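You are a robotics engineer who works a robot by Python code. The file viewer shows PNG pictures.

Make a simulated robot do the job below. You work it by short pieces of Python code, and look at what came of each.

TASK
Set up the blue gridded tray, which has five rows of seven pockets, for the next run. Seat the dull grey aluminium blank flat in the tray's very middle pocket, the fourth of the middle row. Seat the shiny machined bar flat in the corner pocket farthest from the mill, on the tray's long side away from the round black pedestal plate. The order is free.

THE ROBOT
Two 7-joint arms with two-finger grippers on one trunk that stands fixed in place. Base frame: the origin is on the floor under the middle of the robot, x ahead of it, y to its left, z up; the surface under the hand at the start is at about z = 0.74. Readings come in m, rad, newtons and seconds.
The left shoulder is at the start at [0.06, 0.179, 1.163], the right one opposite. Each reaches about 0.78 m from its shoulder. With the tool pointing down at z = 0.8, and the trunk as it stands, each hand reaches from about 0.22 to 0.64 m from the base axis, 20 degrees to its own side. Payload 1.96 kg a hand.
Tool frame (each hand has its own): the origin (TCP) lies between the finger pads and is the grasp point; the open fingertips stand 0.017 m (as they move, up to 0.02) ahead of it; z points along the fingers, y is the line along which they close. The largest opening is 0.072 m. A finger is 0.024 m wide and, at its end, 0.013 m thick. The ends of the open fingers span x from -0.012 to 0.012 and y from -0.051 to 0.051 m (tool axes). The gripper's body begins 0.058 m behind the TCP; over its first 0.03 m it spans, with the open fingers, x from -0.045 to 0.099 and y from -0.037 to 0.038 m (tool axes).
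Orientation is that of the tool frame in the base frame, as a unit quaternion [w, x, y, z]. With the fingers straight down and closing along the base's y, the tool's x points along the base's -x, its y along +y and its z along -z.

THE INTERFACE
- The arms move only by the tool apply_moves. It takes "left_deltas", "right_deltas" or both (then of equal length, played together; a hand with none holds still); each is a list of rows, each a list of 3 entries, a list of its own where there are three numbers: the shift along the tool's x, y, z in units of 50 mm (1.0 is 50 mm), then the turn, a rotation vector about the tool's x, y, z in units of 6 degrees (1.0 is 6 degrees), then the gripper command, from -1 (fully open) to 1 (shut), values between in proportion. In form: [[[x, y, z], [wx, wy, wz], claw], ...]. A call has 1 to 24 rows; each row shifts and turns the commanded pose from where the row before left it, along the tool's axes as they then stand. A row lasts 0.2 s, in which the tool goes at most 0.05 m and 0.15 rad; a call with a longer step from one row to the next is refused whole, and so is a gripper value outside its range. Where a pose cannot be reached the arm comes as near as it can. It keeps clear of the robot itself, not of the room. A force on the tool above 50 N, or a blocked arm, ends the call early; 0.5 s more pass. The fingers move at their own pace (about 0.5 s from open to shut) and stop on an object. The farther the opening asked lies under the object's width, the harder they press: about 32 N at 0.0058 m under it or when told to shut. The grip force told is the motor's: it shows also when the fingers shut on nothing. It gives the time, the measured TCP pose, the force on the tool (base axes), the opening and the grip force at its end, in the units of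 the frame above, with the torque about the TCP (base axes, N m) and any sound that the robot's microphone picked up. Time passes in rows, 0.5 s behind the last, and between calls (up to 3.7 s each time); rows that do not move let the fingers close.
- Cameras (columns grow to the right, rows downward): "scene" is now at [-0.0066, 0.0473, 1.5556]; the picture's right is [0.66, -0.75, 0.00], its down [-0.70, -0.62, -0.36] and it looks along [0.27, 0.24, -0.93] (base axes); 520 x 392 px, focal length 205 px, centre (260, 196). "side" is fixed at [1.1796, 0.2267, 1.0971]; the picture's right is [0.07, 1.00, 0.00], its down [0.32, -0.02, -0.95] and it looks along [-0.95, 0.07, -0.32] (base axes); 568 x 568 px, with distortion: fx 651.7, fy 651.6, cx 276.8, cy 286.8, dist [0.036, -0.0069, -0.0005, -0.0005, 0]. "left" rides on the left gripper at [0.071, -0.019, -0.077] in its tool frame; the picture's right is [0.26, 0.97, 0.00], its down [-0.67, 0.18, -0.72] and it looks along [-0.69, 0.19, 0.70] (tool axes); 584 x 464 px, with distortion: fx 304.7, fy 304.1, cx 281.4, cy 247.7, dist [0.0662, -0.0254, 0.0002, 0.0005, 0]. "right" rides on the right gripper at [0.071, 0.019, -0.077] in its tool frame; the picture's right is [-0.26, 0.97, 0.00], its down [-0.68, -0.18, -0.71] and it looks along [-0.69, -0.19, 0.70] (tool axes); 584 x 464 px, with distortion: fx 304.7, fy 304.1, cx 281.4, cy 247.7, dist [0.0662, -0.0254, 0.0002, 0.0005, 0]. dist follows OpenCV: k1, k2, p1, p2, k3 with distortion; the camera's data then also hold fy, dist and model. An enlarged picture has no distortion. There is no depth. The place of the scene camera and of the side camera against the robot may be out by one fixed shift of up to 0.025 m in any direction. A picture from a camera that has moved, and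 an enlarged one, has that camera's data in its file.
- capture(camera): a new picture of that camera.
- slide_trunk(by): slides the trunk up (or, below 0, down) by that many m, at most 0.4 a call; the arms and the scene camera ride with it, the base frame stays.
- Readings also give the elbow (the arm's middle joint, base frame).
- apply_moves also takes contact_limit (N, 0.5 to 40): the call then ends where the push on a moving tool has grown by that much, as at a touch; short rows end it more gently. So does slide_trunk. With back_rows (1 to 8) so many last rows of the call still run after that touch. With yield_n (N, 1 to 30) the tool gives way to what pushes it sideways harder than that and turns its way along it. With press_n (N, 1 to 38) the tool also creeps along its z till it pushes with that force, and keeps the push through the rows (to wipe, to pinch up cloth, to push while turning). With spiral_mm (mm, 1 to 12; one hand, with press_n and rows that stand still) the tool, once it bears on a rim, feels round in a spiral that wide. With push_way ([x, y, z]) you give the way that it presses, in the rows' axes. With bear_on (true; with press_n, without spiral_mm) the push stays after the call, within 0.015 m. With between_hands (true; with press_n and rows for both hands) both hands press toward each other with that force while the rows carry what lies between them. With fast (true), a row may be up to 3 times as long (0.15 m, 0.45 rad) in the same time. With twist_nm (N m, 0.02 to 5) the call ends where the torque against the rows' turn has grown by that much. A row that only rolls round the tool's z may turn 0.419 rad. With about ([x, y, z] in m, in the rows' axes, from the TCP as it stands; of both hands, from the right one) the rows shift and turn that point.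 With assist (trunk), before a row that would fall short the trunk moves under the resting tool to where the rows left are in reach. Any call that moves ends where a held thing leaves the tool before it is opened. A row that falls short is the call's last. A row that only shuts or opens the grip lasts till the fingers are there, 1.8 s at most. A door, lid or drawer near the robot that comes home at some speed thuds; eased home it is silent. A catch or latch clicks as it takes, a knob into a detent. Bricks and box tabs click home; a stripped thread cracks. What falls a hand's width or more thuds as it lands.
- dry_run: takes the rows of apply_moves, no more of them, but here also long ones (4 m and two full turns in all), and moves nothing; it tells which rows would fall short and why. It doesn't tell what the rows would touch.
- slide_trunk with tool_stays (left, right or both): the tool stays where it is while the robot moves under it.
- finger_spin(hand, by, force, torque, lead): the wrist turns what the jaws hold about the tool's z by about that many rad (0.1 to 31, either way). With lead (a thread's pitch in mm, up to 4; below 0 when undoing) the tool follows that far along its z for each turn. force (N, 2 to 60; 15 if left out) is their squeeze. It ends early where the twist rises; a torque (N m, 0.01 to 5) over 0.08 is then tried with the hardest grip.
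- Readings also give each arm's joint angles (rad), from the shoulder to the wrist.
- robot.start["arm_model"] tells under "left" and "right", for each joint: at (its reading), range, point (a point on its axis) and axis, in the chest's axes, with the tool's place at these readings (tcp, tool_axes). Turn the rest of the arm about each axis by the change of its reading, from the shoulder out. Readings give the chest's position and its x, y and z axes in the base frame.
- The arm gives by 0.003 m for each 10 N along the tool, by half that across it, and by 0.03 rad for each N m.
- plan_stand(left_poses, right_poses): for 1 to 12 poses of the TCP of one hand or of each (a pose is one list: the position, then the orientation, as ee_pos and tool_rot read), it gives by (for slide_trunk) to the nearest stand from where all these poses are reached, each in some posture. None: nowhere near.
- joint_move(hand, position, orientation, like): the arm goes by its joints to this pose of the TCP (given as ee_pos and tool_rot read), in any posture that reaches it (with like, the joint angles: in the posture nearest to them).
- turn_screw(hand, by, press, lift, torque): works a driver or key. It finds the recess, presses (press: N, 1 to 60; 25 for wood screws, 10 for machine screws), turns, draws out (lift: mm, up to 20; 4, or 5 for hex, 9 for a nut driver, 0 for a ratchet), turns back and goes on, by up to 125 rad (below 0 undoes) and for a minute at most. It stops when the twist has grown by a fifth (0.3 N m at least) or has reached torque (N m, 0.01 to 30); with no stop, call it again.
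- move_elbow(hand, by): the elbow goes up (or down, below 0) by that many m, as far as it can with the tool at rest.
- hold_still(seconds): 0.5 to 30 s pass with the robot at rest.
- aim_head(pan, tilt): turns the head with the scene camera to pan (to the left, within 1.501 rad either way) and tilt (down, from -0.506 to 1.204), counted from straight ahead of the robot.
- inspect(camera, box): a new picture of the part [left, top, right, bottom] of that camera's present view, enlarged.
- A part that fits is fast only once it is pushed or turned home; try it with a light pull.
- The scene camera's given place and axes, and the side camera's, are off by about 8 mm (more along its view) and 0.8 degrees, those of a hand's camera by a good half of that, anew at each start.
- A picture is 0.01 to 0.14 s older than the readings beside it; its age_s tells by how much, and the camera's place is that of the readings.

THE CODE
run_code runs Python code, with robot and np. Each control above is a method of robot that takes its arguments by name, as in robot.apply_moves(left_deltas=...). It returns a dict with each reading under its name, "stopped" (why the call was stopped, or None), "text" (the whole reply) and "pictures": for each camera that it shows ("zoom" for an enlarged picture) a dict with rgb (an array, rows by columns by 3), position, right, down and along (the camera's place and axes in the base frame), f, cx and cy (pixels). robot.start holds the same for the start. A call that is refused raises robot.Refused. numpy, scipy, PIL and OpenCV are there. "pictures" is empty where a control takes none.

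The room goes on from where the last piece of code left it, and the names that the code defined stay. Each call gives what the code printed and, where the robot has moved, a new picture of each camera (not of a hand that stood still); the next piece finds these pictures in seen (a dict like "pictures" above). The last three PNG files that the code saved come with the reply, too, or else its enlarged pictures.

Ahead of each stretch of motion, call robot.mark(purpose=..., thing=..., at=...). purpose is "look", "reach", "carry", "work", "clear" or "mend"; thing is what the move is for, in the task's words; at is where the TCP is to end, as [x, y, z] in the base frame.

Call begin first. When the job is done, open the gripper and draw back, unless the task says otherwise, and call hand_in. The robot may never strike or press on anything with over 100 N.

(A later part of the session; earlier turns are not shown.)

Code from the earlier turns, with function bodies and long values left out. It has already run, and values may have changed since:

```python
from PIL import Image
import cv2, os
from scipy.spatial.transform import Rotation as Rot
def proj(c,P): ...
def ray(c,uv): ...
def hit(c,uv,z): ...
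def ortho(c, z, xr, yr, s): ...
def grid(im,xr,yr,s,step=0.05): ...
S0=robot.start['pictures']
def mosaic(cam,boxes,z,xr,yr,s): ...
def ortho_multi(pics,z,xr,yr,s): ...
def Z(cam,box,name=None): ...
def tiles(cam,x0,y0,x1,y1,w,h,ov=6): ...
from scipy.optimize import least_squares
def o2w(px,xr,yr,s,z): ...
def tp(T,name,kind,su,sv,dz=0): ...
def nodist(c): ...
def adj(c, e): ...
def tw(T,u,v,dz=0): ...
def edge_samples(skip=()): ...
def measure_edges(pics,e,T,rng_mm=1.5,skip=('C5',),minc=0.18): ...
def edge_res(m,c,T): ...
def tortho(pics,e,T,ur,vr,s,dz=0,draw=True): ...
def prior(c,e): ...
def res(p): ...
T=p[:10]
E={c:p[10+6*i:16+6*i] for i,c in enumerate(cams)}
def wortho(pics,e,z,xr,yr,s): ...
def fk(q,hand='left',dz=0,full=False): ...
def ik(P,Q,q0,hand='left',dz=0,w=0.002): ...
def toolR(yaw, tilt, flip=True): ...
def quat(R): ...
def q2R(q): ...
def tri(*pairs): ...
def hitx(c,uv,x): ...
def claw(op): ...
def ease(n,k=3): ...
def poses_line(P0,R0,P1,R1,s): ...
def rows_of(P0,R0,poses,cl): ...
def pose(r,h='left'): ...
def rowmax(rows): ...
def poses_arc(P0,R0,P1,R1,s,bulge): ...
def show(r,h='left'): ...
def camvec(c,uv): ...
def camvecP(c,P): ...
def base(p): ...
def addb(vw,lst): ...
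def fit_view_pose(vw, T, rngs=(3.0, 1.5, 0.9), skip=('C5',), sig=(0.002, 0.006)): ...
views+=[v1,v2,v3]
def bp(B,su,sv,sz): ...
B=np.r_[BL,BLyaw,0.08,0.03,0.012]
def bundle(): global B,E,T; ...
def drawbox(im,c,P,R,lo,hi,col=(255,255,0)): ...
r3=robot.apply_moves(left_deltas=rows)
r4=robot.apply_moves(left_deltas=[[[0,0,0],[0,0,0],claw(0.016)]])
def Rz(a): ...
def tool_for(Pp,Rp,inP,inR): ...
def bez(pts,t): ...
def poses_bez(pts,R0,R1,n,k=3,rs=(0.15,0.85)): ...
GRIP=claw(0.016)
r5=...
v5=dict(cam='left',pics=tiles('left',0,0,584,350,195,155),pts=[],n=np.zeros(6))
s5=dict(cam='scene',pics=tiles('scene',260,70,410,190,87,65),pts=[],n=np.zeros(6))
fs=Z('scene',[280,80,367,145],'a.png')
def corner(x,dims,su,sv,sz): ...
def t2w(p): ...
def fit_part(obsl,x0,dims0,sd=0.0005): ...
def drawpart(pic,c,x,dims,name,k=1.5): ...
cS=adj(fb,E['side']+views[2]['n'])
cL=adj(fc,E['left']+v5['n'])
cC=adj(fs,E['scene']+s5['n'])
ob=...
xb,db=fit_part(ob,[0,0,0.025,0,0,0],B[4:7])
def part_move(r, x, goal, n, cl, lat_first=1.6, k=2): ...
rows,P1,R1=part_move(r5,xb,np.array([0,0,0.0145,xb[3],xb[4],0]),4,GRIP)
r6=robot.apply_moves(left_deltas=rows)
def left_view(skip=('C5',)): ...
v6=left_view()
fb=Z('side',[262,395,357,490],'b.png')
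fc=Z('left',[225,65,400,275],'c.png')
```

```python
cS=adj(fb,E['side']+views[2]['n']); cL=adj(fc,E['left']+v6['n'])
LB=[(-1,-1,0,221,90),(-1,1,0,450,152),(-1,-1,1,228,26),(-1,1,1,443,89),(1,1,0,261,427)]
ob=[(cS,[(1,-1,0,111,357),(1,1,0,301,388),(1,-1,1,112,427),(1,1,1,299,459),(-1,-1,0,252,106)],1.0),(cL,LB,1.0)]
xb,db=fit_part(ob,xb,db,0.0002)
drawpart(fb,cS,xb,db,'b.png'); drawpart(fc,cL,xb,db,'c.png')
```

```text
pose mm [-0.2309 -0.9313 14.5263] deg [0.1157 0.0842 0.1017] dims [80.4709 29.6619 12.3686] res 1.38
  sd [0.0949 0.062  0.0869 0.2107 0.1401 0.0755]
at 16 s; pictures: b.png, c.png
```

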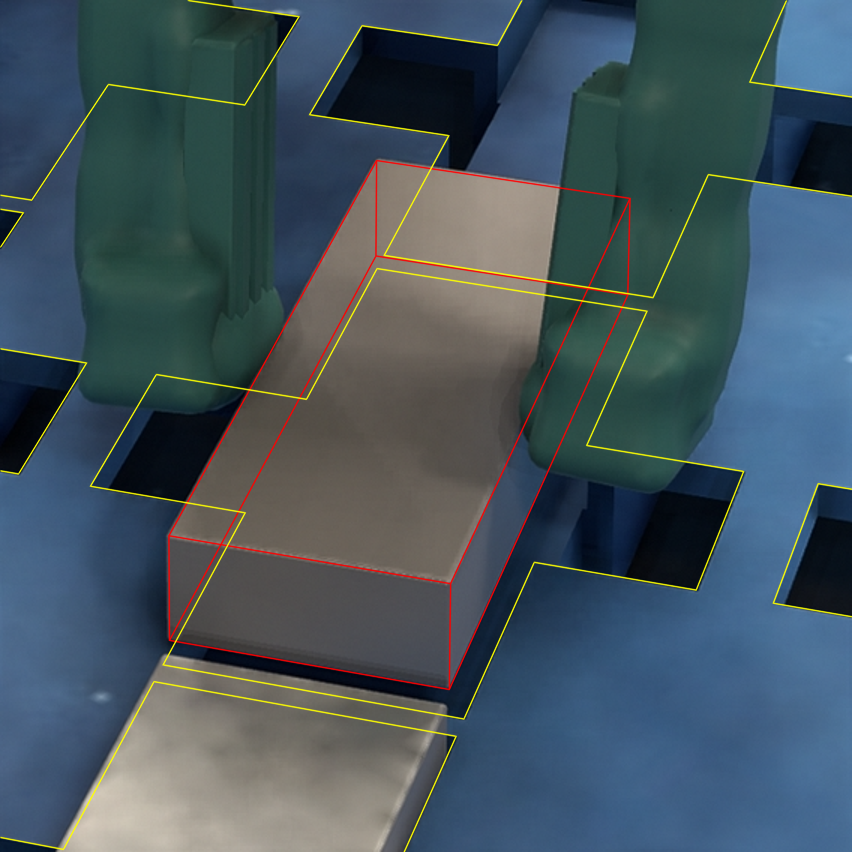

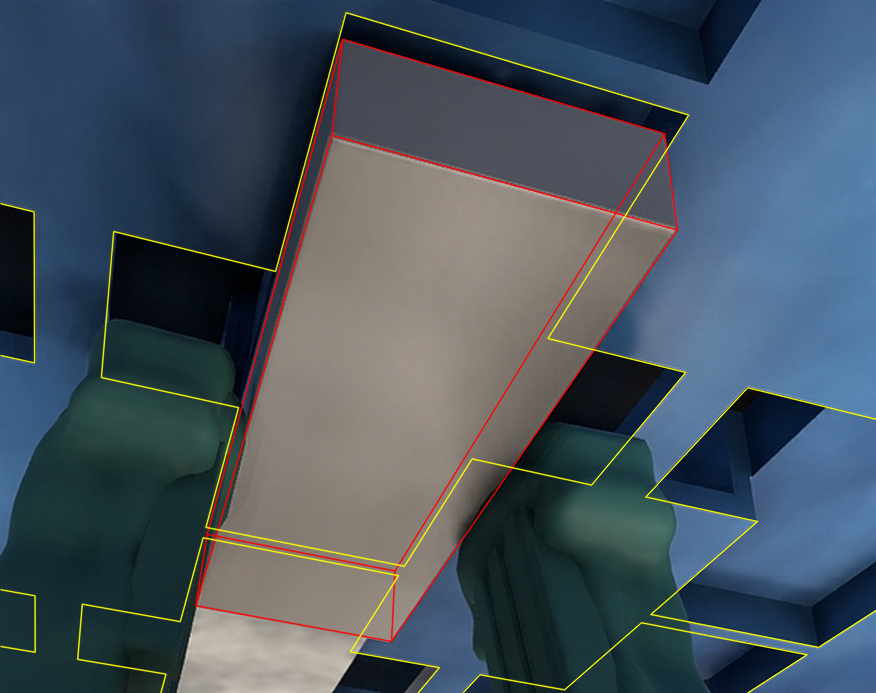

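```python
P,R=pose(r6); Rt=Rz(T[3])
steps=[(0.0002,0.0008,-0.0005),(0.0002,0.0008,-0.002),(0.0002,0.0008,-0.004),(0.0002,0.0008,-0.006),(0.0002,0.0008,-0.008),(0.0002,0.0008,-0.0095),(0.0002,0.0008,-0.0105),(0.0002,0.0008,-0.0115)]
ps=[(P+Rt@np.array(s),R) for s in steps]
robot.mark(purpose='carry',thing='dull grey aluminium blank',at=[float(x) for x in ps[-2][0]])
r7=robot.apply_moves(left_deltas=rows_of(P,R,ps,GRIP),contact_limit=5); print(r7['text'])
v7=left_view()
fb=Z('side',[262,395,357,490],'b.png')
fc=Z('left',[225,65,400,275],'c.png')
```

```text
time: 17.8
left_ee_pos: [0.6316, 0.2895, 0.7781]
left_tool_rot: [0.127, 0.189, 0.974, -0.023]
left_contact_force: [-0.3, 0.6, 1.8]
left_moment: [0.0, -0.01, -0.02]
left_opening: 0.03
left_finger_force: 32.0
left_joint angles: [0.41, 1.147, 0.328, 1.016, -0.192, 0.799, -0.564]
left_elbow: [0.3053, 0.2724, 1.0936]
right_ee_pos: [0.3278, -0.1689, 0.9092]
right_tool_rot: [0.0, -0.656, 0.755, 0.0]
right_contact_force: [-0.3, -0.9, 0.2]
right_moment: [-0.01, 0.0, 0.01]
right_opening: 0.0722
right_finger_force: 0.0
right_joint angles: [-0.03, -0.077, 0.003, 2.398, 0.0, 0.819, -1.398]
right_elbow: [0.0741, -0.1775, 1.2872]
left joints allow a turn about the tool's z of: [2.618, -4.014]
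trunk travel left (down, up): [-0.558, 0.432]
chest position: [0.0014, -0.0002, 1.0141]
chest axes: [[1.0, 0.0, -0.0017], [0.0, 1.0, -0.0004], [0.0017, 0.0004, 1.0]]
head pan, tilt: [0.723, 1.201]
left 193 med mm 0.046 [ 0.0018 -0.0011 -0.0011  0.0006 -0.0006  0.0001]
at 18 s; pictures: scene, left, side, b.png, c.png
```

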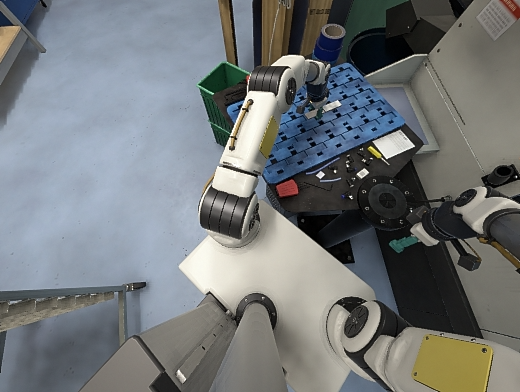

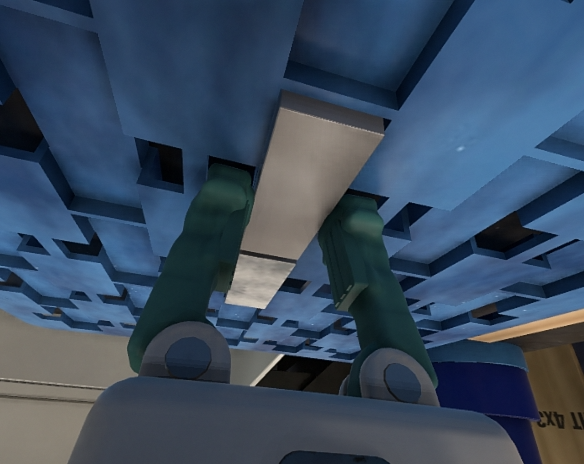

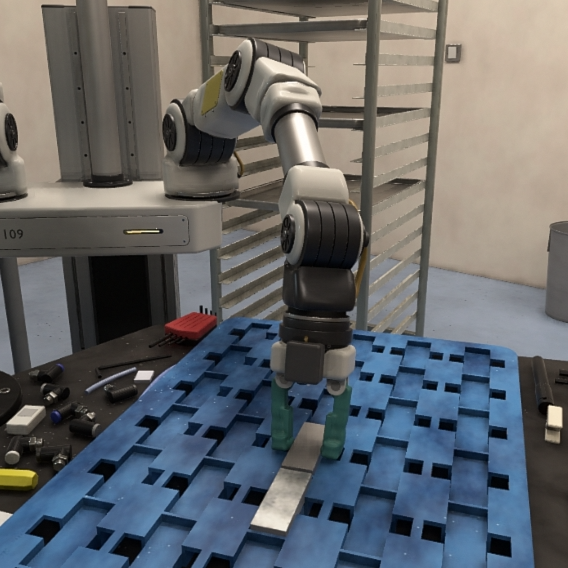

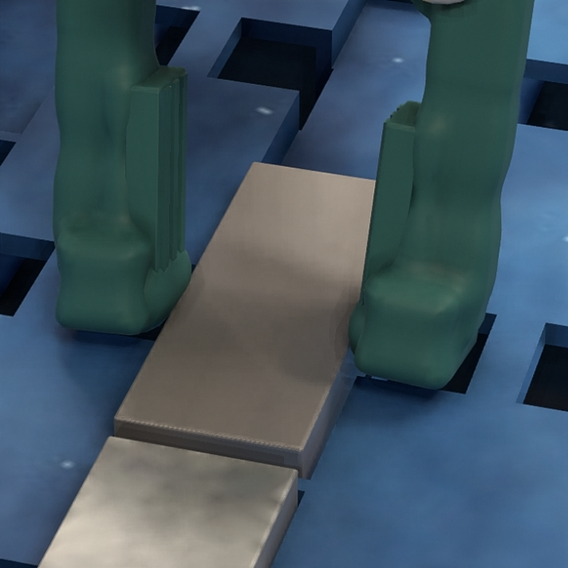

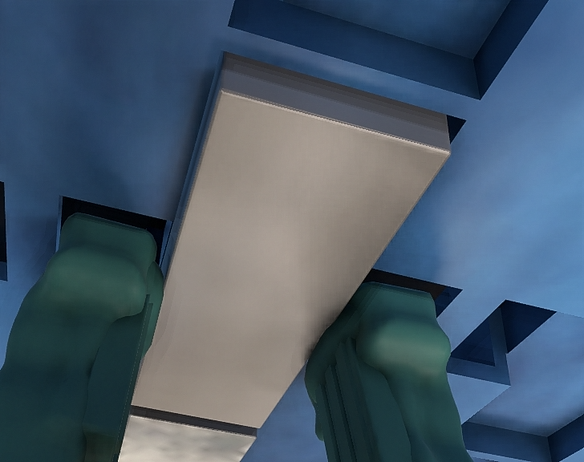

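```python
cS=adj(fb,E['side']+views[2]['n']); cL=adj(fc,E['left']+v7['n'])
ob=[(cS,[(1,-1,0,114,419),(1,1,0,303,451),(-1,-1,0,254,162)],1.0),(cL,[(-1,-1,0,221,91),(-1,1,0,450,152),(1,1,0,261,427)],1.0)]
xb7,_=fit_part(ob,xb,db,0.0001)
# the bar: from the start's side picture, this side picture and the hand camera
fl=Z('left',[210,240,310,320],'a.png')
fs2=Z('side',[235,455,330,550],'b.png')
drawpart(fc,cL,xb7,db,'c.png')
```

```text
pose mm [ 0.7974 -0.1916  4.338 ] deg [-0.1538  0.0351  0.1475] dims [80.4852 29.6372 12.3686] res 1.46
  sd [0.1141 0.0705 0.0838 0.3314 0.1544 0.0921]
at 18 s; pictures: a.png, b.png, c.png
```

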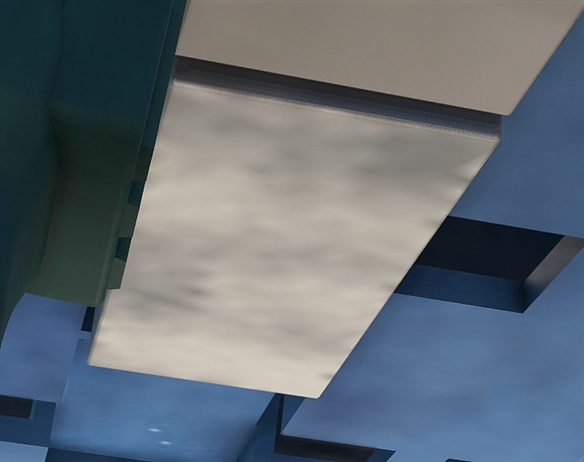

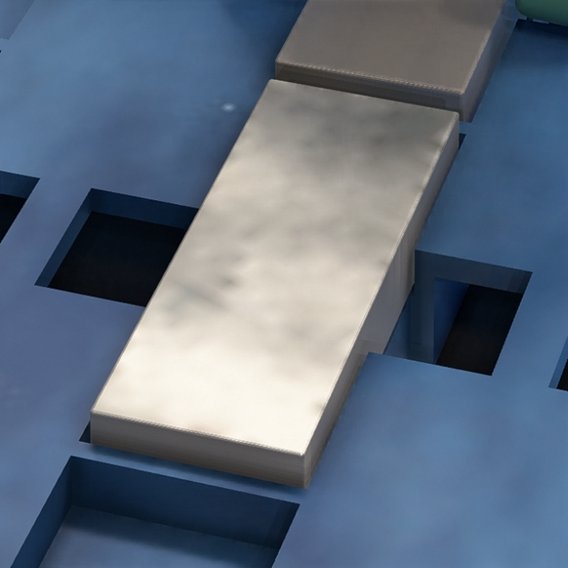

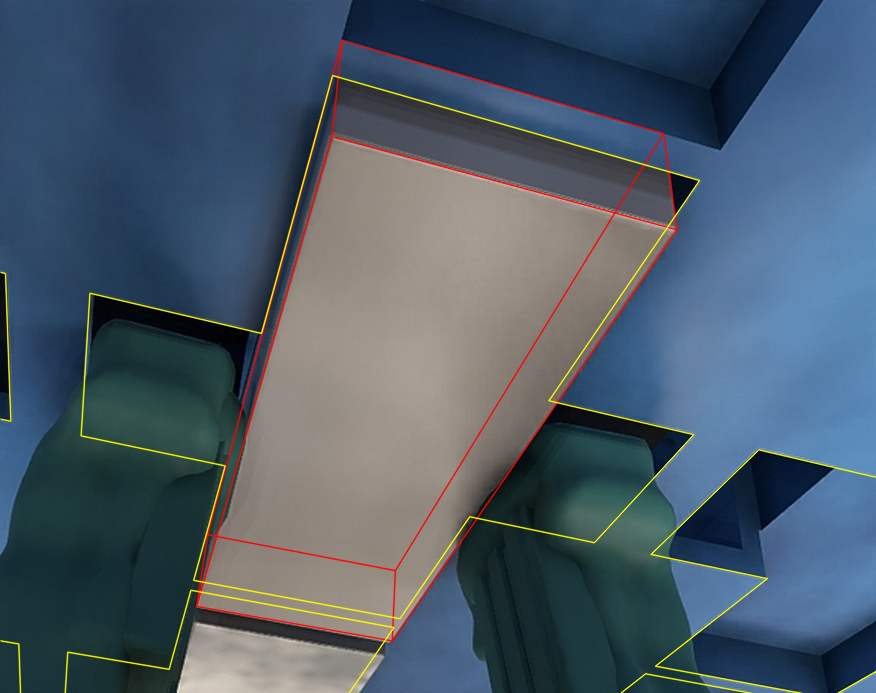

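```python
ob=[(adj(fs2,E['side']+views[2]['n']),[(1,-1,0,90,411),(1,1,0,305,456),(-1,-1,0,269,79),(-1,1,0,459,113)],1.0),
    (adj(fl,E['left']+v7['n']),[(-1,-1,0,173,80),(-1,1,0,500,139),(1,-1,0,88,364),(1,1,0,320,399)],1.5)]
xbar,dbar=fit_part(ob,[T[4],0,0.0044,0,0,0],db,0.001)
def vis_pose(r,v):
    # the tool's pose as the hand camera's fit to the tray tells it
    P,R=pose(r); a=adj(v['c'],E['left']); b=adj(v['c'],E['left']+v['n'])
    Ma=np.stack([a['right'],a['down'],a['along']],1); Mb=np.stack([b['right'],b['down'],b['along']],1)
    D=Mb@Ma.T; return b['position']+D@(P-a['position']),D@R
def in_tray(P,R):
    Rt=Rz(T[3]); p=Rt.T@(P-T[:3]); Q=Rt.T@R
    return p*1e3,dict(yaw=round(np.degrees(np.arctan2(-Q[0,1],Q[1,1])),2),roll=round(np.degrees(np.arcsin(Q[2,1])),2),tilt=round(np.degrees(np.arctan2(Q[0,2],-Q[2,2])),2))
for r_,v_ in((r5,v5),(r6,v6),(r7,v7)): print(in_tray(*vis_pose(r_,v_)),in_tray(*pose(r_)))
P7,R7=pose(r7)
robot.mark(purpose='clear',thing='dull grey aluminium blank',at=[float(x) for x in P7])
r8=robot.apply_moves(left_deltas=[[[0,0,0],[0,0,0],claw(0.0342)]]); show(r8)
fc=Z('left',[180,65,420,255],'c.png')
for tilt in(25,26,27,28,30):
    Rg=toolR(T[3],np.radians(tilt),False); Pg=tw(T,T[4]-0.001,-0.002,0.018)
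    ps=poses_bez([P7,P7+[0,0,0.04],Pg+[0,0,0.04],Pg],R7,Rg,12)
    print(tilt,robot.dry_run(left_deltas=rows_of(P7,R7,ps,claw(0.034)))['text'],ik(Pg,Rg,np.array(r7['left_joint angles']),dz=-0.149)[0].round(2))
```

```text
pose mm [86.4153  0.5322  4.5199] deg [ 0.0137 -0.0872  0.1414] dims [80.6752 29.802  12.3686] res 0.99
  sd [0.1017 0.0563 0.0652 0.2263 0.0922 0.0781]
(array([ 0.4297,  1.8248, 40.5441]), {'yaw': np.float64(0.09), 'roll': np.float64(0.19), 'tilt': np.float64(14.83)}) (array([ 0.6323,  1.6723, 40.7055]), {'yaw': np.float64(0.19), 'roll': np.float64(0.18), 'tilt': np.float64(14.82)})
(array([ 2.2978, -2.2741, 26.9751]), {'yaw': np.float64(0.14), 'roll': np.float64(0.12), 'tilt': np.float64(14.85)}) (array([ 2.7153, -2.1225, 27.5055]), {'yaw': np.float64(0.19), 'roll': np.float64(0.18), 'tilt': np.float64(14.82)})
(array([ 0.8972, -0.6387, 17.942 ]), {'yaw': np.float64(0.16), 'roll': np.float64(0.16), 'tilt': np.float64(14.79)}) (array([ 2.8253, -1.8619, 18.5055]), {'yaw': np.float64(0.19), 'roll': np.float64(0.18), 'tilt': np.float64(14.82)})
{'stopped': None, 'time': 18.7, 'left_ee_pos': [0.632, 0.2898, 0.7776], 'left_tool_rot': [0.126, 0.193, 0.973, -0.024], 'left_contact_force': [-1.0, 1.4, 2.6], 'left_mean force': [-0.58, -0.03, 2.98], 'left_moment': [-0.02, 0.02, 0.02], 'left_opening': 0.0346, 'left_finger_force': 0.1, 'left_joint angles': [0.412, 1.148, 0.332, 1.016, -0.194, 0.799, -0.574], 'left_elbow': [0.3048, 0.2729, 1.0946], 'chest position': [0.0014, 0.0008, 1.0133]}
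25 every row is in reach [ 0.24  1.52  0.27  0.33 -0.01  0.94 -0.65]
26 every row is in reach [ 0.27  1.5   0.4   0.39 -0.14  0.91 -0.63]
27 every row is in reach [ 0.29  1.46  0.41  0.47 -0.14  0.85 -0.64]
28 every row is in reach [ 0.31  1.43  0.42  0.53 -0.14  0.81 -0.65]
30 every row is in reach [ 0.34  1.4   0.44  0.62 -0.13  0.74 -0.66]
at 19 s; pictures: scene, left, side, c.png
```

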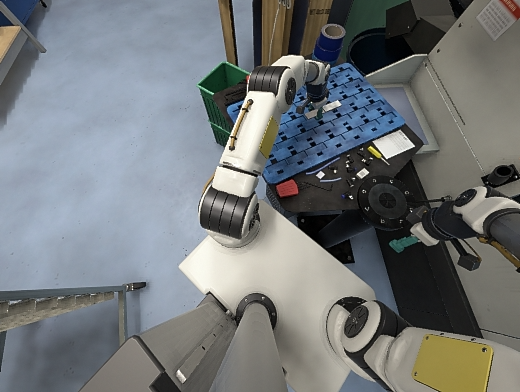

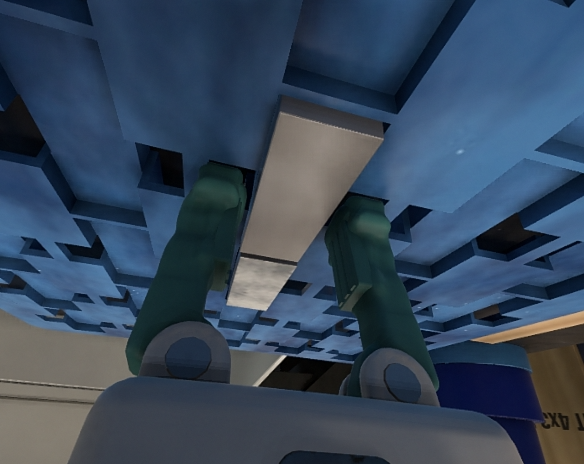

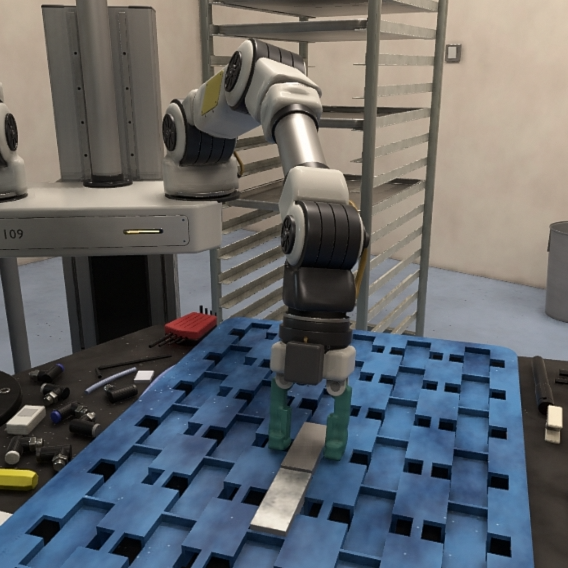

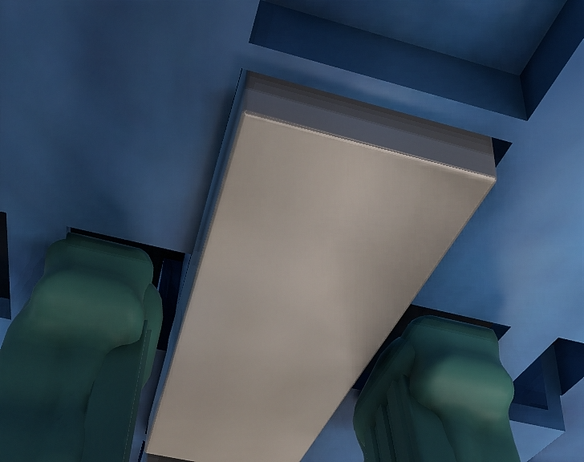

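```python
def cM(c): return np.stack([c['right'],c['down'],c['along']],1)
def orth(M): U,_,V=np.linalg.svd(M); return U@V
ms=[]
for r_ in(robot.start,r3,r4,r5,r6,r7,r8):
    c=r_['pictures'].get('left')
    if c is None: continue
    P,R=pose(r_); ms.append((R.T@(c['position']-P),R.T@cM(c))); print(ms[-1][0]*1e3)
mp=np.mean([m[0] for m in ms],0); mR=orth(np.mean([m[1] for m in ms],0))
mc=adj(dict(position=mp,right=mR[:,0],down=mR[:,1],along=mR[:,2]),E['left']); mp2,mR2=mc['position'],cM(mc)
def vis_pose(v):
    b=adj(v['c'],E['left']+v['n']); R=orth(cM(b))@mR2.T; return b['position']-R@mp2,R
v8=left_view(('C5','C4'))
for v_ in (v5,v6,v7,v8): print(in_tray(*vis_pose(v_)))
fb=Z('side',[262,395,357,490],'b.png')
fs=Z('scene',[280,80,367,145],'a.png')
```

```text
[ 70.456  -18.656  -77.9221]
left 182 med mm 0.048 [-0.0005 -0.0005 -0.0016 -0.0014 -0.0021 -0.0003]
(array([-1.3331,  0.1767, 38.8981]), {'yaw': np.float64(0.17), 'roll': np.float64(0.12), 'tilt': np.float64(14.78)})
(array([ 0.2984, -2.2439, 27.6154]), {'yaw': np.float64(0.19), 'roll': np.float64(0.12), 'tilt': np.float64(14.79)})
(array([ 1.1902, -1.5851, 17.5211]), {'yaw': np.float64(0.16), 'roll': np.float64(0.09), 'tilt': np.float64(14.82)})
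(array([ 0.4548, -1.8381, 16.616 ]), {'yaw': np.float64(-0.32), 'roll': np.float64(0.06), 'tilt': np.float64(14.79)})
at 19 s; pictures: b.png, a.png
```

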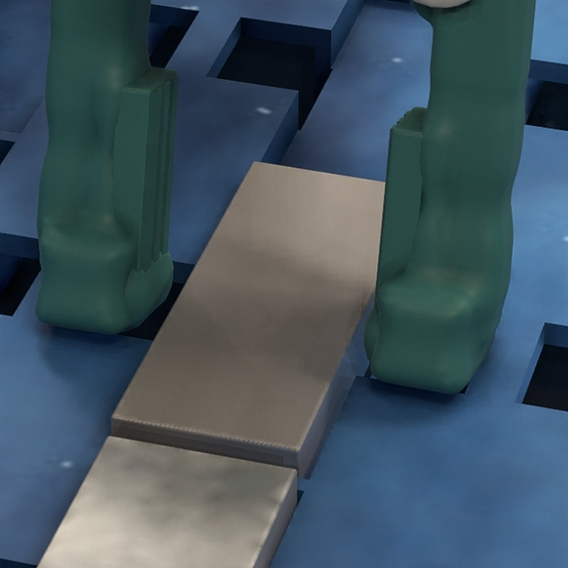

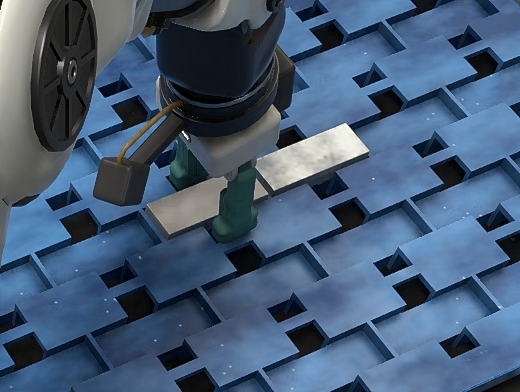

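```python
Pc,Rc=vis_pose(v6); Pc=Pc+Rz(T[3])@np.array([0.0002,0.0008,-0.0115])   # commanded pose, in the cameras' frame
TBar=np.radians(28)
Rg=toolR(T[3]+np.radians(0.1),TBar,False); Pg=tw(T,T[4]-0.0005,-0.001,0.0173)
Ph=Pg+[0,0,0.0125]
ps=poses_bez([Pc,Pc+[0,0,0.03],Pc+[0,0,0.04],Ph+[0,0,0.022],Ph+[0,0,0.012],Ph],Pc*0+0 if False else Rc,Rg,11,3,(0.15,0.85))
for p,q in ps: print(in_tray(p,q))
OPN=claw(0.0342)
rows=rows_of(Pc,Rc,ps,OPN); print(rowmax(rows))
d=robot.dry_run(left_deltas=rows)['text']; print(d)
if d.startswith('every row'):
    robot.mark(purpose='clear',thing='dull grey aluminium blank',at=[float(x) for x in ps[2][0]])
    robot.mark(purpose='reach',thing='shiny machined bar',at=[float(x) for x in Ph])
    r9=robot.apply_moves(left_deltas=rows); show(r9); Pc,Rc=ps[-1]
    v9=left_view(('C5','C4')); print(in_tray(*vis_pose(v9)),in_tray(Pc,Rc))
    fb=Z('side',[230,420,350,540],'b.png')
    fc=Z('left',[170,60,430,266],'c.png')
```

```text
(array([ 0.5193, -1.4438, 20.3756]), {'yaw': np.float64(0.19), 'roll': np.float64(0.12), 'tilt': np.float64(14.79)})
(array([ 1.1695, -1.4404, 28.8619]), {'yaw': np.float64(0.19), 'roll': np.float64(0.12), 'tilt': np.float64(14.79)})
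(array([ 6.8153, -1.4109, 40.0661]), {'yaw': np.float64(0.19), 'roll': np.float64(0.11), 'tilt': np.float64(15.18)})
(array([17.9834, -1.3525, 46.0453]), {'yaw': np.float64(0.18), 'roll': np.float64(0.09), 'tilt': np.float64(17.03)})
(array([30.522 , -1.287 , 48.4102]), {'yaw': np.float64(0.16), 'roll': np.float64(0.07), 'tilt': np.float64(19.83)})
(array([43.2857, -1.2203, 48.8899]), {'yaw': np.float64(0.14), 'roll': np.float64(0.04), 'tilt': np.float64(22.95)})
(array([56.0299, -1.1537, 48.0119]), {'yaw': np.float64(0.12), 'roll': np.float64(0.02), 'tilt': np.float64(25.76)})
(array([68.5873, -1.0881, 45.6906]), {'yaw': np.float64(0.1), 'roll': np.float64(0.0), 'tilt': np.float64(27.61)})
(array([80.3281, -1.0267, 40.802 ]), {'yaw': np.float64(0.1), 'roll': np.float64(0.0), 'tilt': np.float64(28.0)})
(array([85.1446, -1.0015, 34.0421]), {'yaw': np.float64(0.1), 'roll': np.float64(0.0), 'tilt': np.float64(28.0)})
(array([85.4365, -1.    , 29.8   ]), {'yaw': np.float64(0.1), 'roll': np.float64(0.0), 'tilt': np.float64(28.0)})
(np.float64(0.012774592862882612), np.float64(0.05445403897945687))
every row is in reach
{'stopped': None, 'time': 21.4, 'left_ee_pos': [0.7108, 0.2582, 0.7905], 'left_tool_rot': [0.238, 0.189, 0.951, -0.05], 'left_contact_force': [-0.5, -0.1, -0.1], 'left_moment': [-0.03, 0.01, 0.0], 'left_opening': 0.0346, 'left_finger_force': 0.1, 'left_joint angles': [0.314, 1.407, 0.421, 0.529, -0.133, 0.834, -0.646], 'left_elbow': [0.3207, 0.2473, 1.0254], 'chest position': [0.0029, 0.0012, 1.013]}
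left 150 med mm 0.05 [ 0.0011 -0.     -0.0023 -0.0009  0.0005 -0.0007]
(array([85.7429, -1.1113, 29.5452]), {'yaw': np.float64(-0.42), 'roll': np.float64(-0.3), 'tilt': np.float64(28.01)}) (array([85.4365, -1.    , 29.8   ]), {'yaw': np.float64(0.1), 'roll': np.float64(0.0), 'tilt': np.float64(28.0)})
at 21 s; pictures: scene, left, side, b.png, c.png
```

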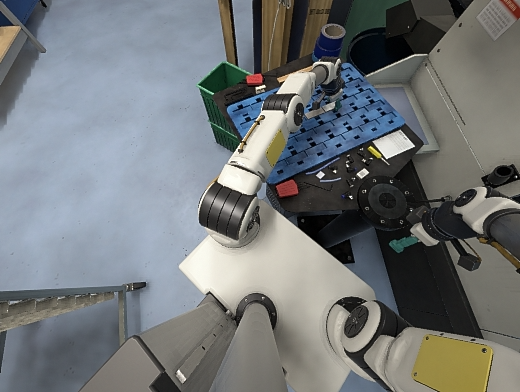

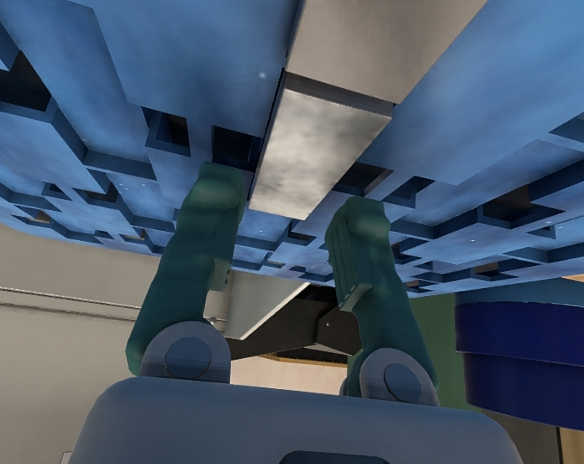

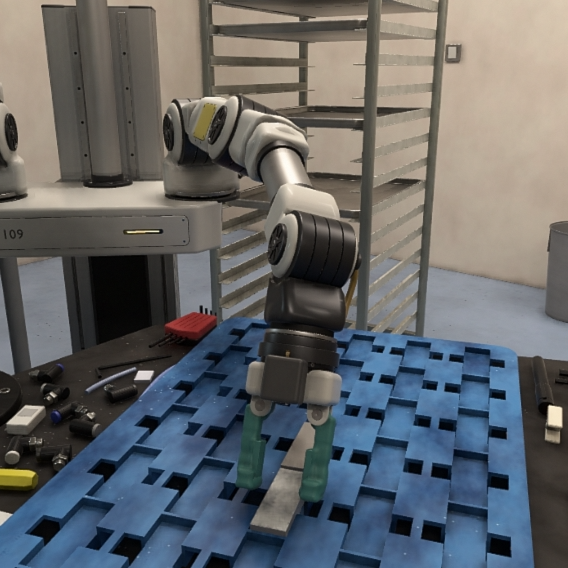

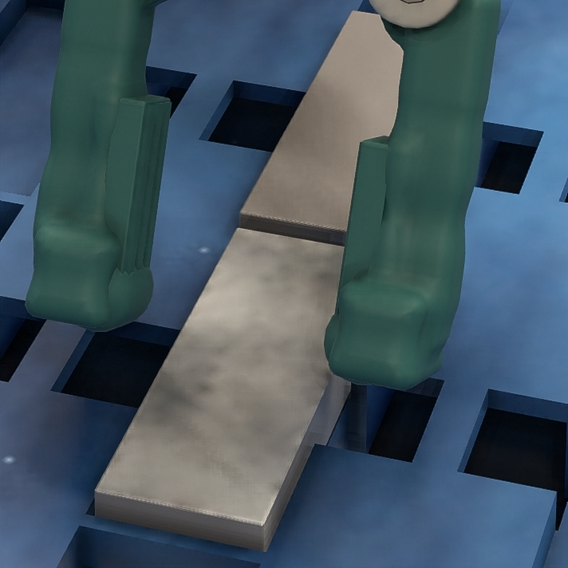

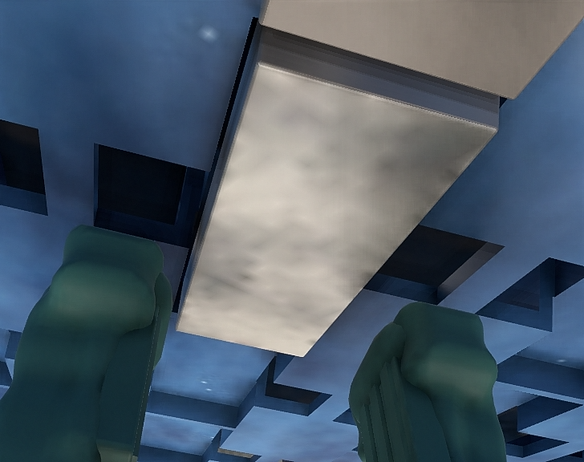

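```python
Pv,Rv=vis_pose(v9)
ps=[]
for t,a in ((0.2,0.6),(0.5,1),(0.75,1),(0.9,1),(1,1)):
    p,q=poses_line(Pv,Rv,Pg,Rg,[a])[0]; p=p.copy(); p[2]=Pv[2]+(Pg[2]-Pv[2])*t; ps.append((p,q))
robot.mark(purpose='reach',thing='shiny machined bar',at=[float(x) for x in Pg])
r10=robot.apply_moves(left_deltas=rows_of(Pv,Rv,ps,OPN),contact_limit=4); show(r10)
v10=left_view(('C5','C4')); print(in_tray(*vis_pose(v10)),in_tray(Pg,Rg))
fb=Z('side',[230,430,350,550],'b.png')
fc=Z('left',[170,60,430,266],'c.png')
fs=Z('scene',[290,75,377,140],'a.png')
```

```text
{'stopped': None, 'time': 23.0, 'left_ee_pos': [0.7102, 0.2586, 0.7795], 'left_tool_rot': [0.24, 0.186, 0.952, -0.045], 'left_contact_force': [0.7, 0.7, 0.0], 'left_moment': [-0.02, 0.01, -0.01], 'left_opening': 0.0346, 'left_finger_force': 0.2, 'left_joint angles': [0.311, 1.428, 0.415, 0.531, -0.134, 0.805, -0.642], 'left_elbow': [0.3235, 0.2505, 1.0211], 'chest position': [0.0028, 0.0012, 1.013]}
left 149 med mm 0.05 [ 0.0003 -0.0008 -0.0008 -0.0009 -0.0015 -0.0003]
(array([85.8131, -0.8512, 17.8646]), {'yaw': np.float64(0.08), 'roll': np.float64(0.12), 'tilt': np.float64(28.21)}) (array([85.4365, -1.    , 17.3   ]), {'yaw': np.float64(0.1), 'roll': np.float64(-0.0), 'tilt': np.float64(28.0)})
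at 23 s; pictures: scene, left, side, b.png, c.png, a.png
```

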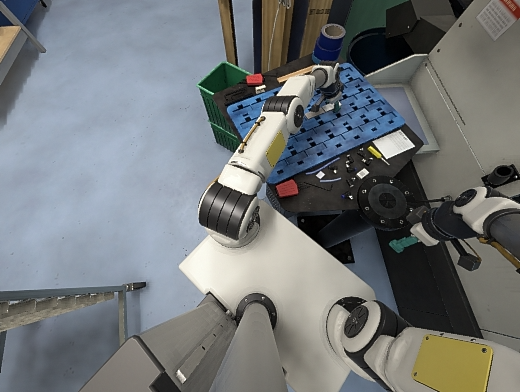

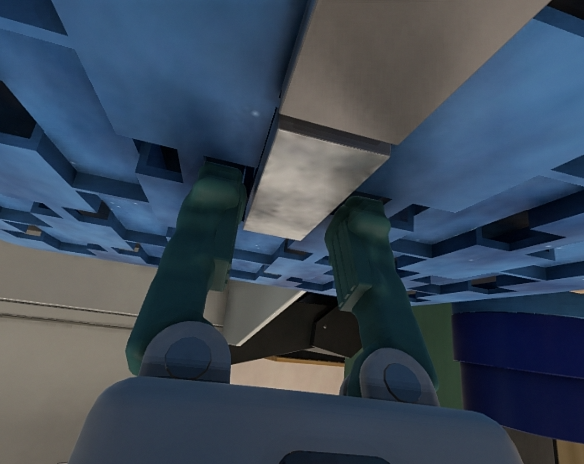

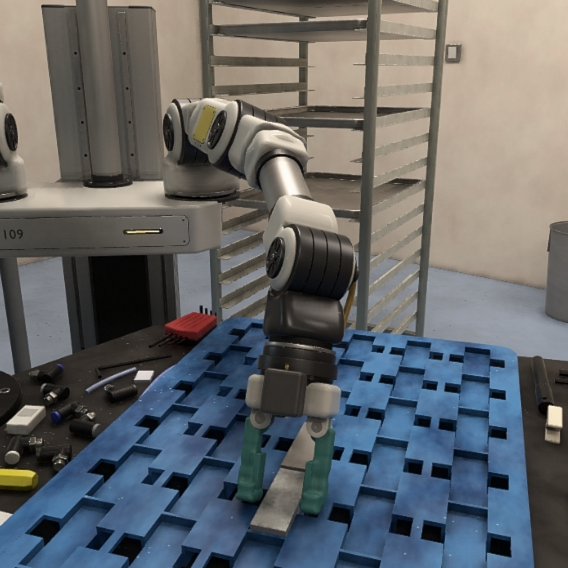

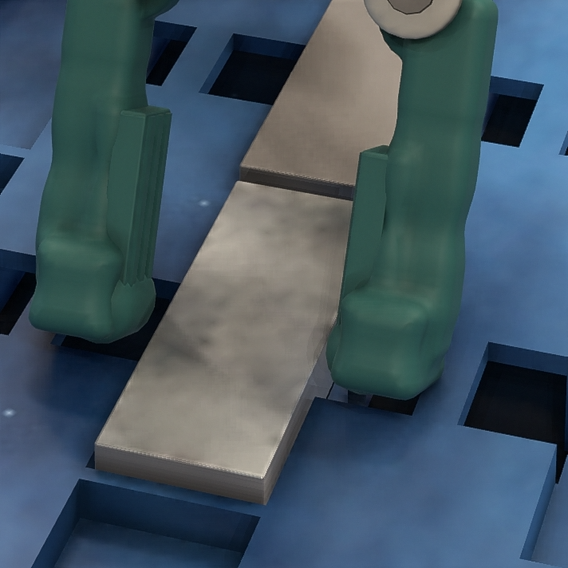

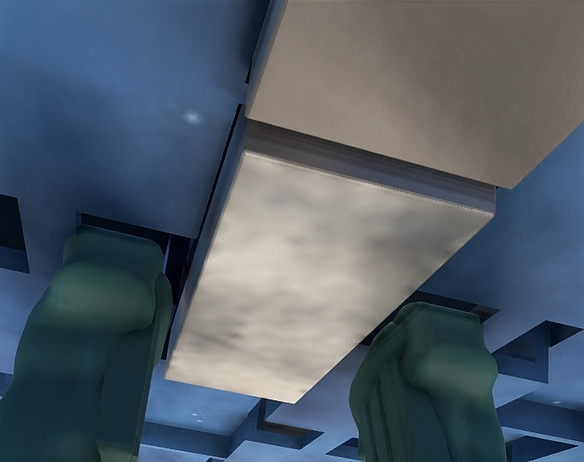

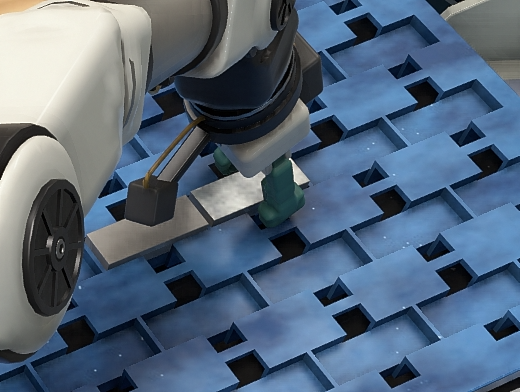

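```python
robot.mark(purpose='reach',thing='shiny machined bar',at=[float(x) for x in Pg])
r11=robot.apply_moves(left_deltas=[[[0,0,0],[0,0,0],GRIP]]); show(r11)
v11=left_view(('C5','C4')); print(in_tray(*vis_pose(v11)))
fb=Z('side',[230,445,330,545],'b.png')
fc=Z('left',[225,100,405,260],'c.png')
```

```text
{'stopped': None, 'time': 23.7, 'left_ee_pos': [0.7103, 0.2584, 0.7793], 'left_tool_rot': [0.24, 0.186, 0.952, -0.045], 'left_contact_force': [0.5, 1.2, 1.0], 'left_mean force': [0.21, 0.2, 0.3], 'left_moment': [0.03, -0.06, 0.03], 'left_opening': 0.0298, 'left_finger_force': 32.0, 'left_joint angles': [0.309, 1.429, 0.414, 0.527, -0.134, 0.806, -0.642], 'left_elbow': [0.3224, 0.2469, 1.0261], 'chest position': [0.0028, 0.0012, 1.013]}
left 148 med mm 0.048 [ 0.0004 -0.0009 -0.0008 -0.0008 -0.0017 -0.0004]
(array([85.9005, -0.923 , 17.4497]), {'yaw': np.float64(0.08), 'roll': np.float64(0.12), 'tilt': np.float64(28.18)})
at 24 s; pictures: scene, left, side, b.png, c.png
```

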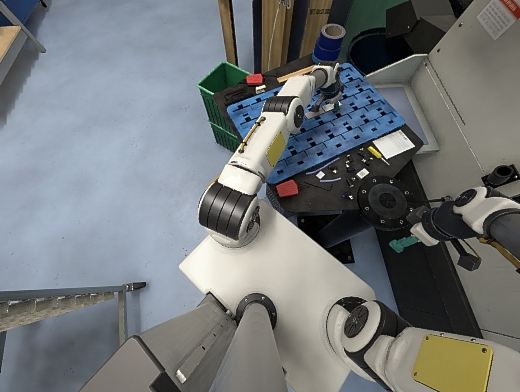

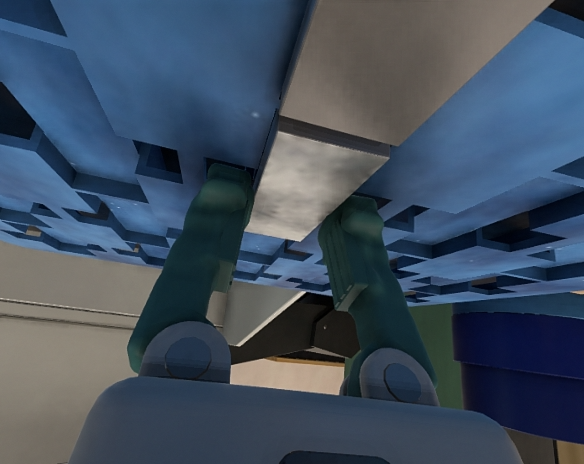

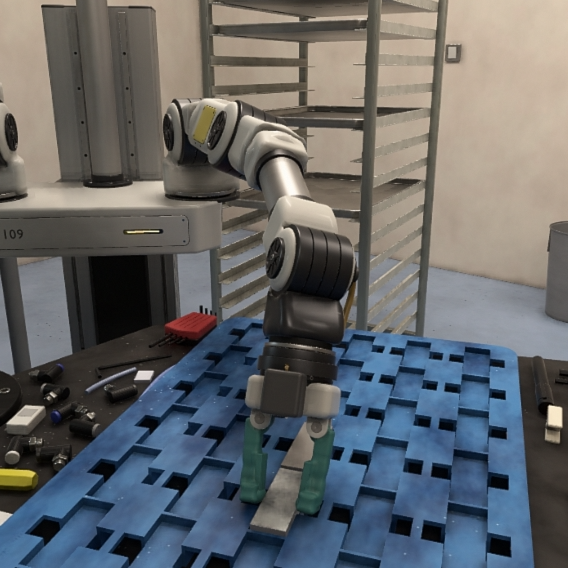

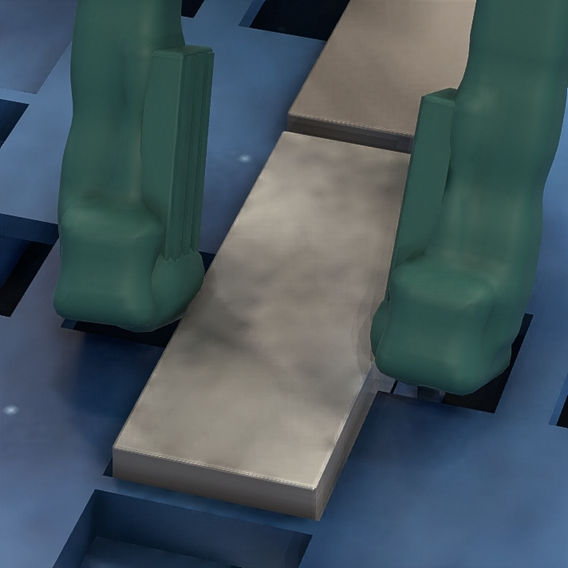

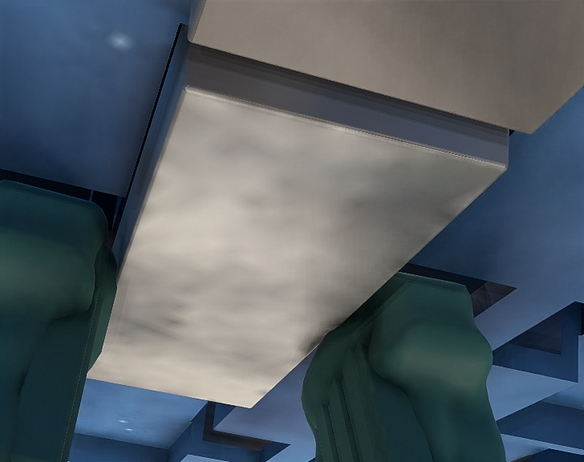

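```python
cr_=tri((adj(S0['left'],E['left']),(523,246)),(adj(seen['scene'],E['scene']),(198,87))); print('crate rim',cr_)
Pv,Rv=vis_pose(v11)
LBAR=[(-1,-1,0,186,87),(-1,1,0,508,166),(1,1,0,252,408)]
ob=[(adj(fb,E['side']+views[2]['n']),[(1,-1,0,112,447),(1,1,0,315,489),(-1,-1,0,283,131)],1.0),(adj(fc,E['left']+v11['n']),LBAR,1.0)]
xbar,dbar=fit_part(ob,xbar,dbar,0.0002)
iP=Rv.T@(t2w(xbar[:3])-Pv); iR=Rv.T@Rz(T[3])@Rot.from_euler('xyz',xbar[3:6]).as_matrix()
uA,vA=-3*T[4],2*T[5]
Ph,Rh=tool_for(tw(T,uA,vA,0.0124+0.009),Rz(T[3]),iP,iR)
P0,R0=Pg,Rg   # commanded
lift=[(P0+[0,0,h],R0) for h in(0.002,0.005,0.009,0.015)]
Ps=lift[-1][0]
tt=np.linspace(0,1,400); pts=[Ps,Ps+[0,0,0.04],Ps+[-0.02,0.02,0.045],Ph+[0.03,-0.03,0.04],Ph+[0,0,0.03],Ph]
C=np.array([bez(pts,t) for t in tt]); L=np.r_[0,np.cumsum(np.linalg.norm(np.diff(C,axis=0),axis=1))]; L/=L[-1]
w=np.array([2,3,4.5,6,6,6,6,6,6,6,6,6,6,5,4,3,2,1.2,0.6]); s=np.cumsum(w)/w.sum()
rv=Rot.from_matrix(R0.T@Rh).as_rotvec()
ps=lift+[(bez(pts,np.interp(a,L,tt)),R0@Rot.from_rotvec(rv*a).as_matrix()) for a in s]
for p,q in ps: print(in_tray(p,q)[0].round(0),end=' ')
rows=rows_of(P0,R0,ps,GRIP); print(rowmax(rows),len(rows))
d=robot.dry_run(left_deltas=rows)['text']; print(d)
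if d.startswith('every row') and cr_[0][2]<0.74:
    robot.mark(purpose='carry',thing='shiny machined bar',at=[float(x) for x in Ph])
    r12=robot.apply_moves(left_deltas=rows); show(r12)
    v12=left_view(('C4','A1')); print(in_tray(*vis_pose(v12)),in_tray(Ph,Rh))
    fb=Z('side',[430,290,525,385],'b.png')
    fc=Z('left',[225,100,405,260],'c.png')
```

```text
crate rim (array([0.503 , 0.9263, 0.6147]), [np.float64(0.0014520154186621996), np.float64(0.0014520154186620751)])
pose mm [86.5361  0.3472  4.5533] deg [-0.6131 -0.1797  0.0224] dims [80.7228 29.7272 12.3686] res 1.04
  sd [0.1158 0.0611 0.0723 0.2292 0.1251 0.085 ]
[85. -1. 19.] [85. -1. 22.] [85. -1. 26.] [85. -1. 32.] [84. -1. 42.] [77.  3. 53.] [59. 10. 61.] [33. 22. 66.] [ 8. 33. 69.] [-18.  44.  70.] [-45.  56.  71.] [-71.  67.  71.] [-97.  78.  71.] [-123.   90.   70.] [-149.  101.   68.] [-175.  112.   66.] [-200.  123.   63.] [-222.  133.   60.] [-239.  140.   55.] [-251.  145.   49.] [-257.  148.   42.] [-258.  148.   37.] [-258.  148.   34.] (np.float64(0.028401487178350948), np.float64(0.0008973108200050467)) 23
every row is in reach
{'stopped': None, 'time': 28.7, 'left_ee_pos': [0.4461, 0.5257, 0.7949], 'left_tool_rot': [0.242, 0.186, 0.952, -0.04], 'left_contact_force': [-0.2, 0.4, -0.7], 'left_moment': [0.01, 0.0, 0.01], 'left_opening': 0.0298, 'left_finger_force': 31.2, 'left_joint angles': [1.321, 1.016, 0.625, 1.431, -0.061, 0.672, -1.332], 'left_elbow': [0.1403, 0.4099, 1.134], 'chest position': [0.0011, 0.0011, 1.0118]}
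left 236 med mm 0.064 [-0.     -0.0011 -0.001  -0.001  -0.0021 -0.002 ]
(array([-259.7667,  147.6434,   33.3631]), {'yaw': np.float64(0.18), 'roll': np.float64(0.81), 'tilt': np.float64(28.34)}) (array([-258.4052,  148.4633,   34.284 ]), {'yaw': np.float64(0.06), 'roll': np.float64(0.73), 'tilt': np.float64(28.01)})
at 29 s; pictures: scene, left, side, b.png, c.png
```

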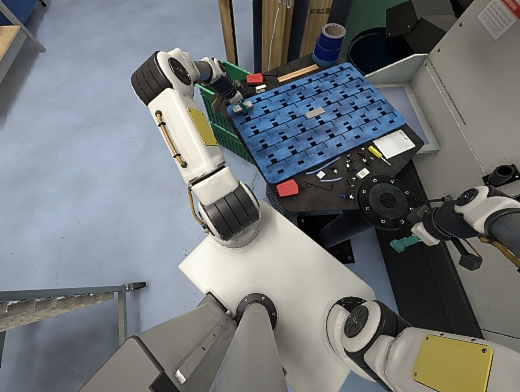

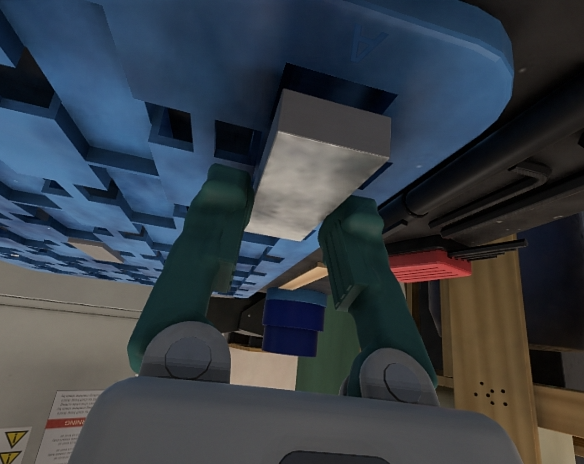

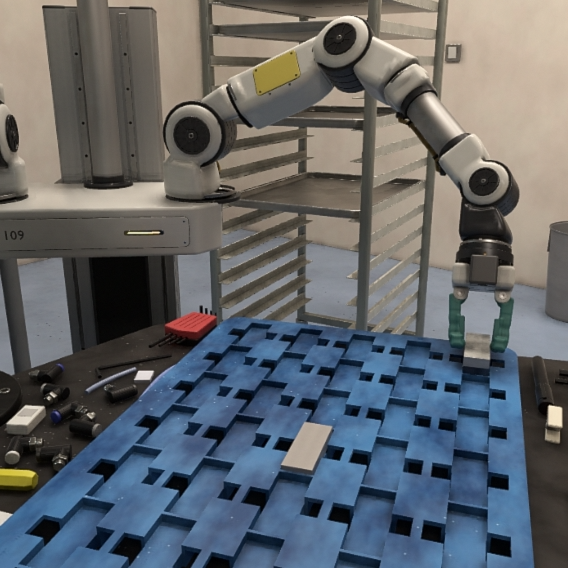

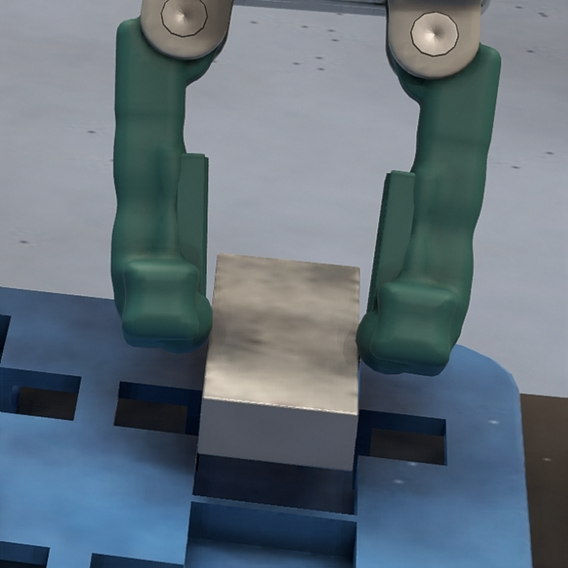

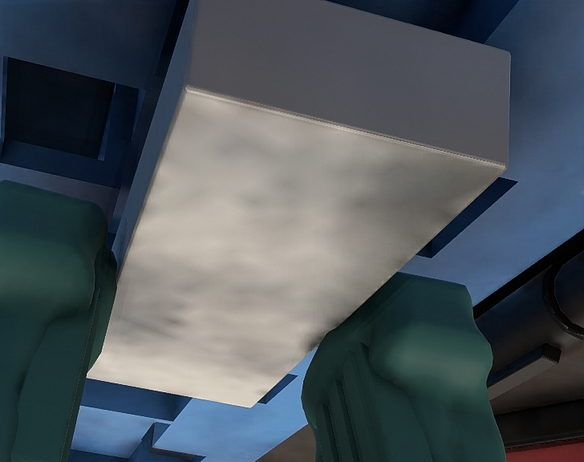

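```python
fc2=Z('left',[225,75,410,250])
def z2z(src,dst,l):
    out=[]
    for su,sv,sz,a,b in l:
        uv=proj(dst,src['position']+ray(src,(a,b))) if False else ((a-src['cx'])/src['f']*dst['f']+dst['cx'],(b-src['cy'])/src['f']*dst['f']+dst['cy'])
        out.append((su,sv,sz,*uv))
    return out
LBAR2=[(-1,-1,0,186,87),(-1,1,0,508,166),(1,1,0,252,408),(-1,1,1,511,52)]
cS=adj(fb,E['side']+views[2]['n']); cL=adj(fc,E['left']+v12['n'])
ob=[(cS,[(1,-1,0,202,398),(1,1,0,358,414),(-1,-1,0,218,254),(-1,1,0,361,266),(1,-1,1,198,453),(1,1,1,354,470)],1.0),(cL,LBAR2,1.0)]
xa,dbar=fit_part(ob,[uA,vA,0.021,0,0,0],dbar,0.0002)
print('off mm',(xa[:2]-[uA,vA])*1e3)
drawpart(fb,cS,xa,dbar,'b.png'); drawpart(fc2,adj(fc2,E['left']+v12['n']),xa,dbar,'c.png')
```

```text
pose mm [-259.0541  149.1659   20.4223] deg [ 0.3507 -0.2848  0.1869] dims [80.7189 29.7455 12.2818] res 1.69
  sd [0.1211 0.0546 0.0691 0.1846 0.1075 0.0742]
off mm [-1.2445 -0.7052]
at 29 s; pictures: b.png, c.png
```

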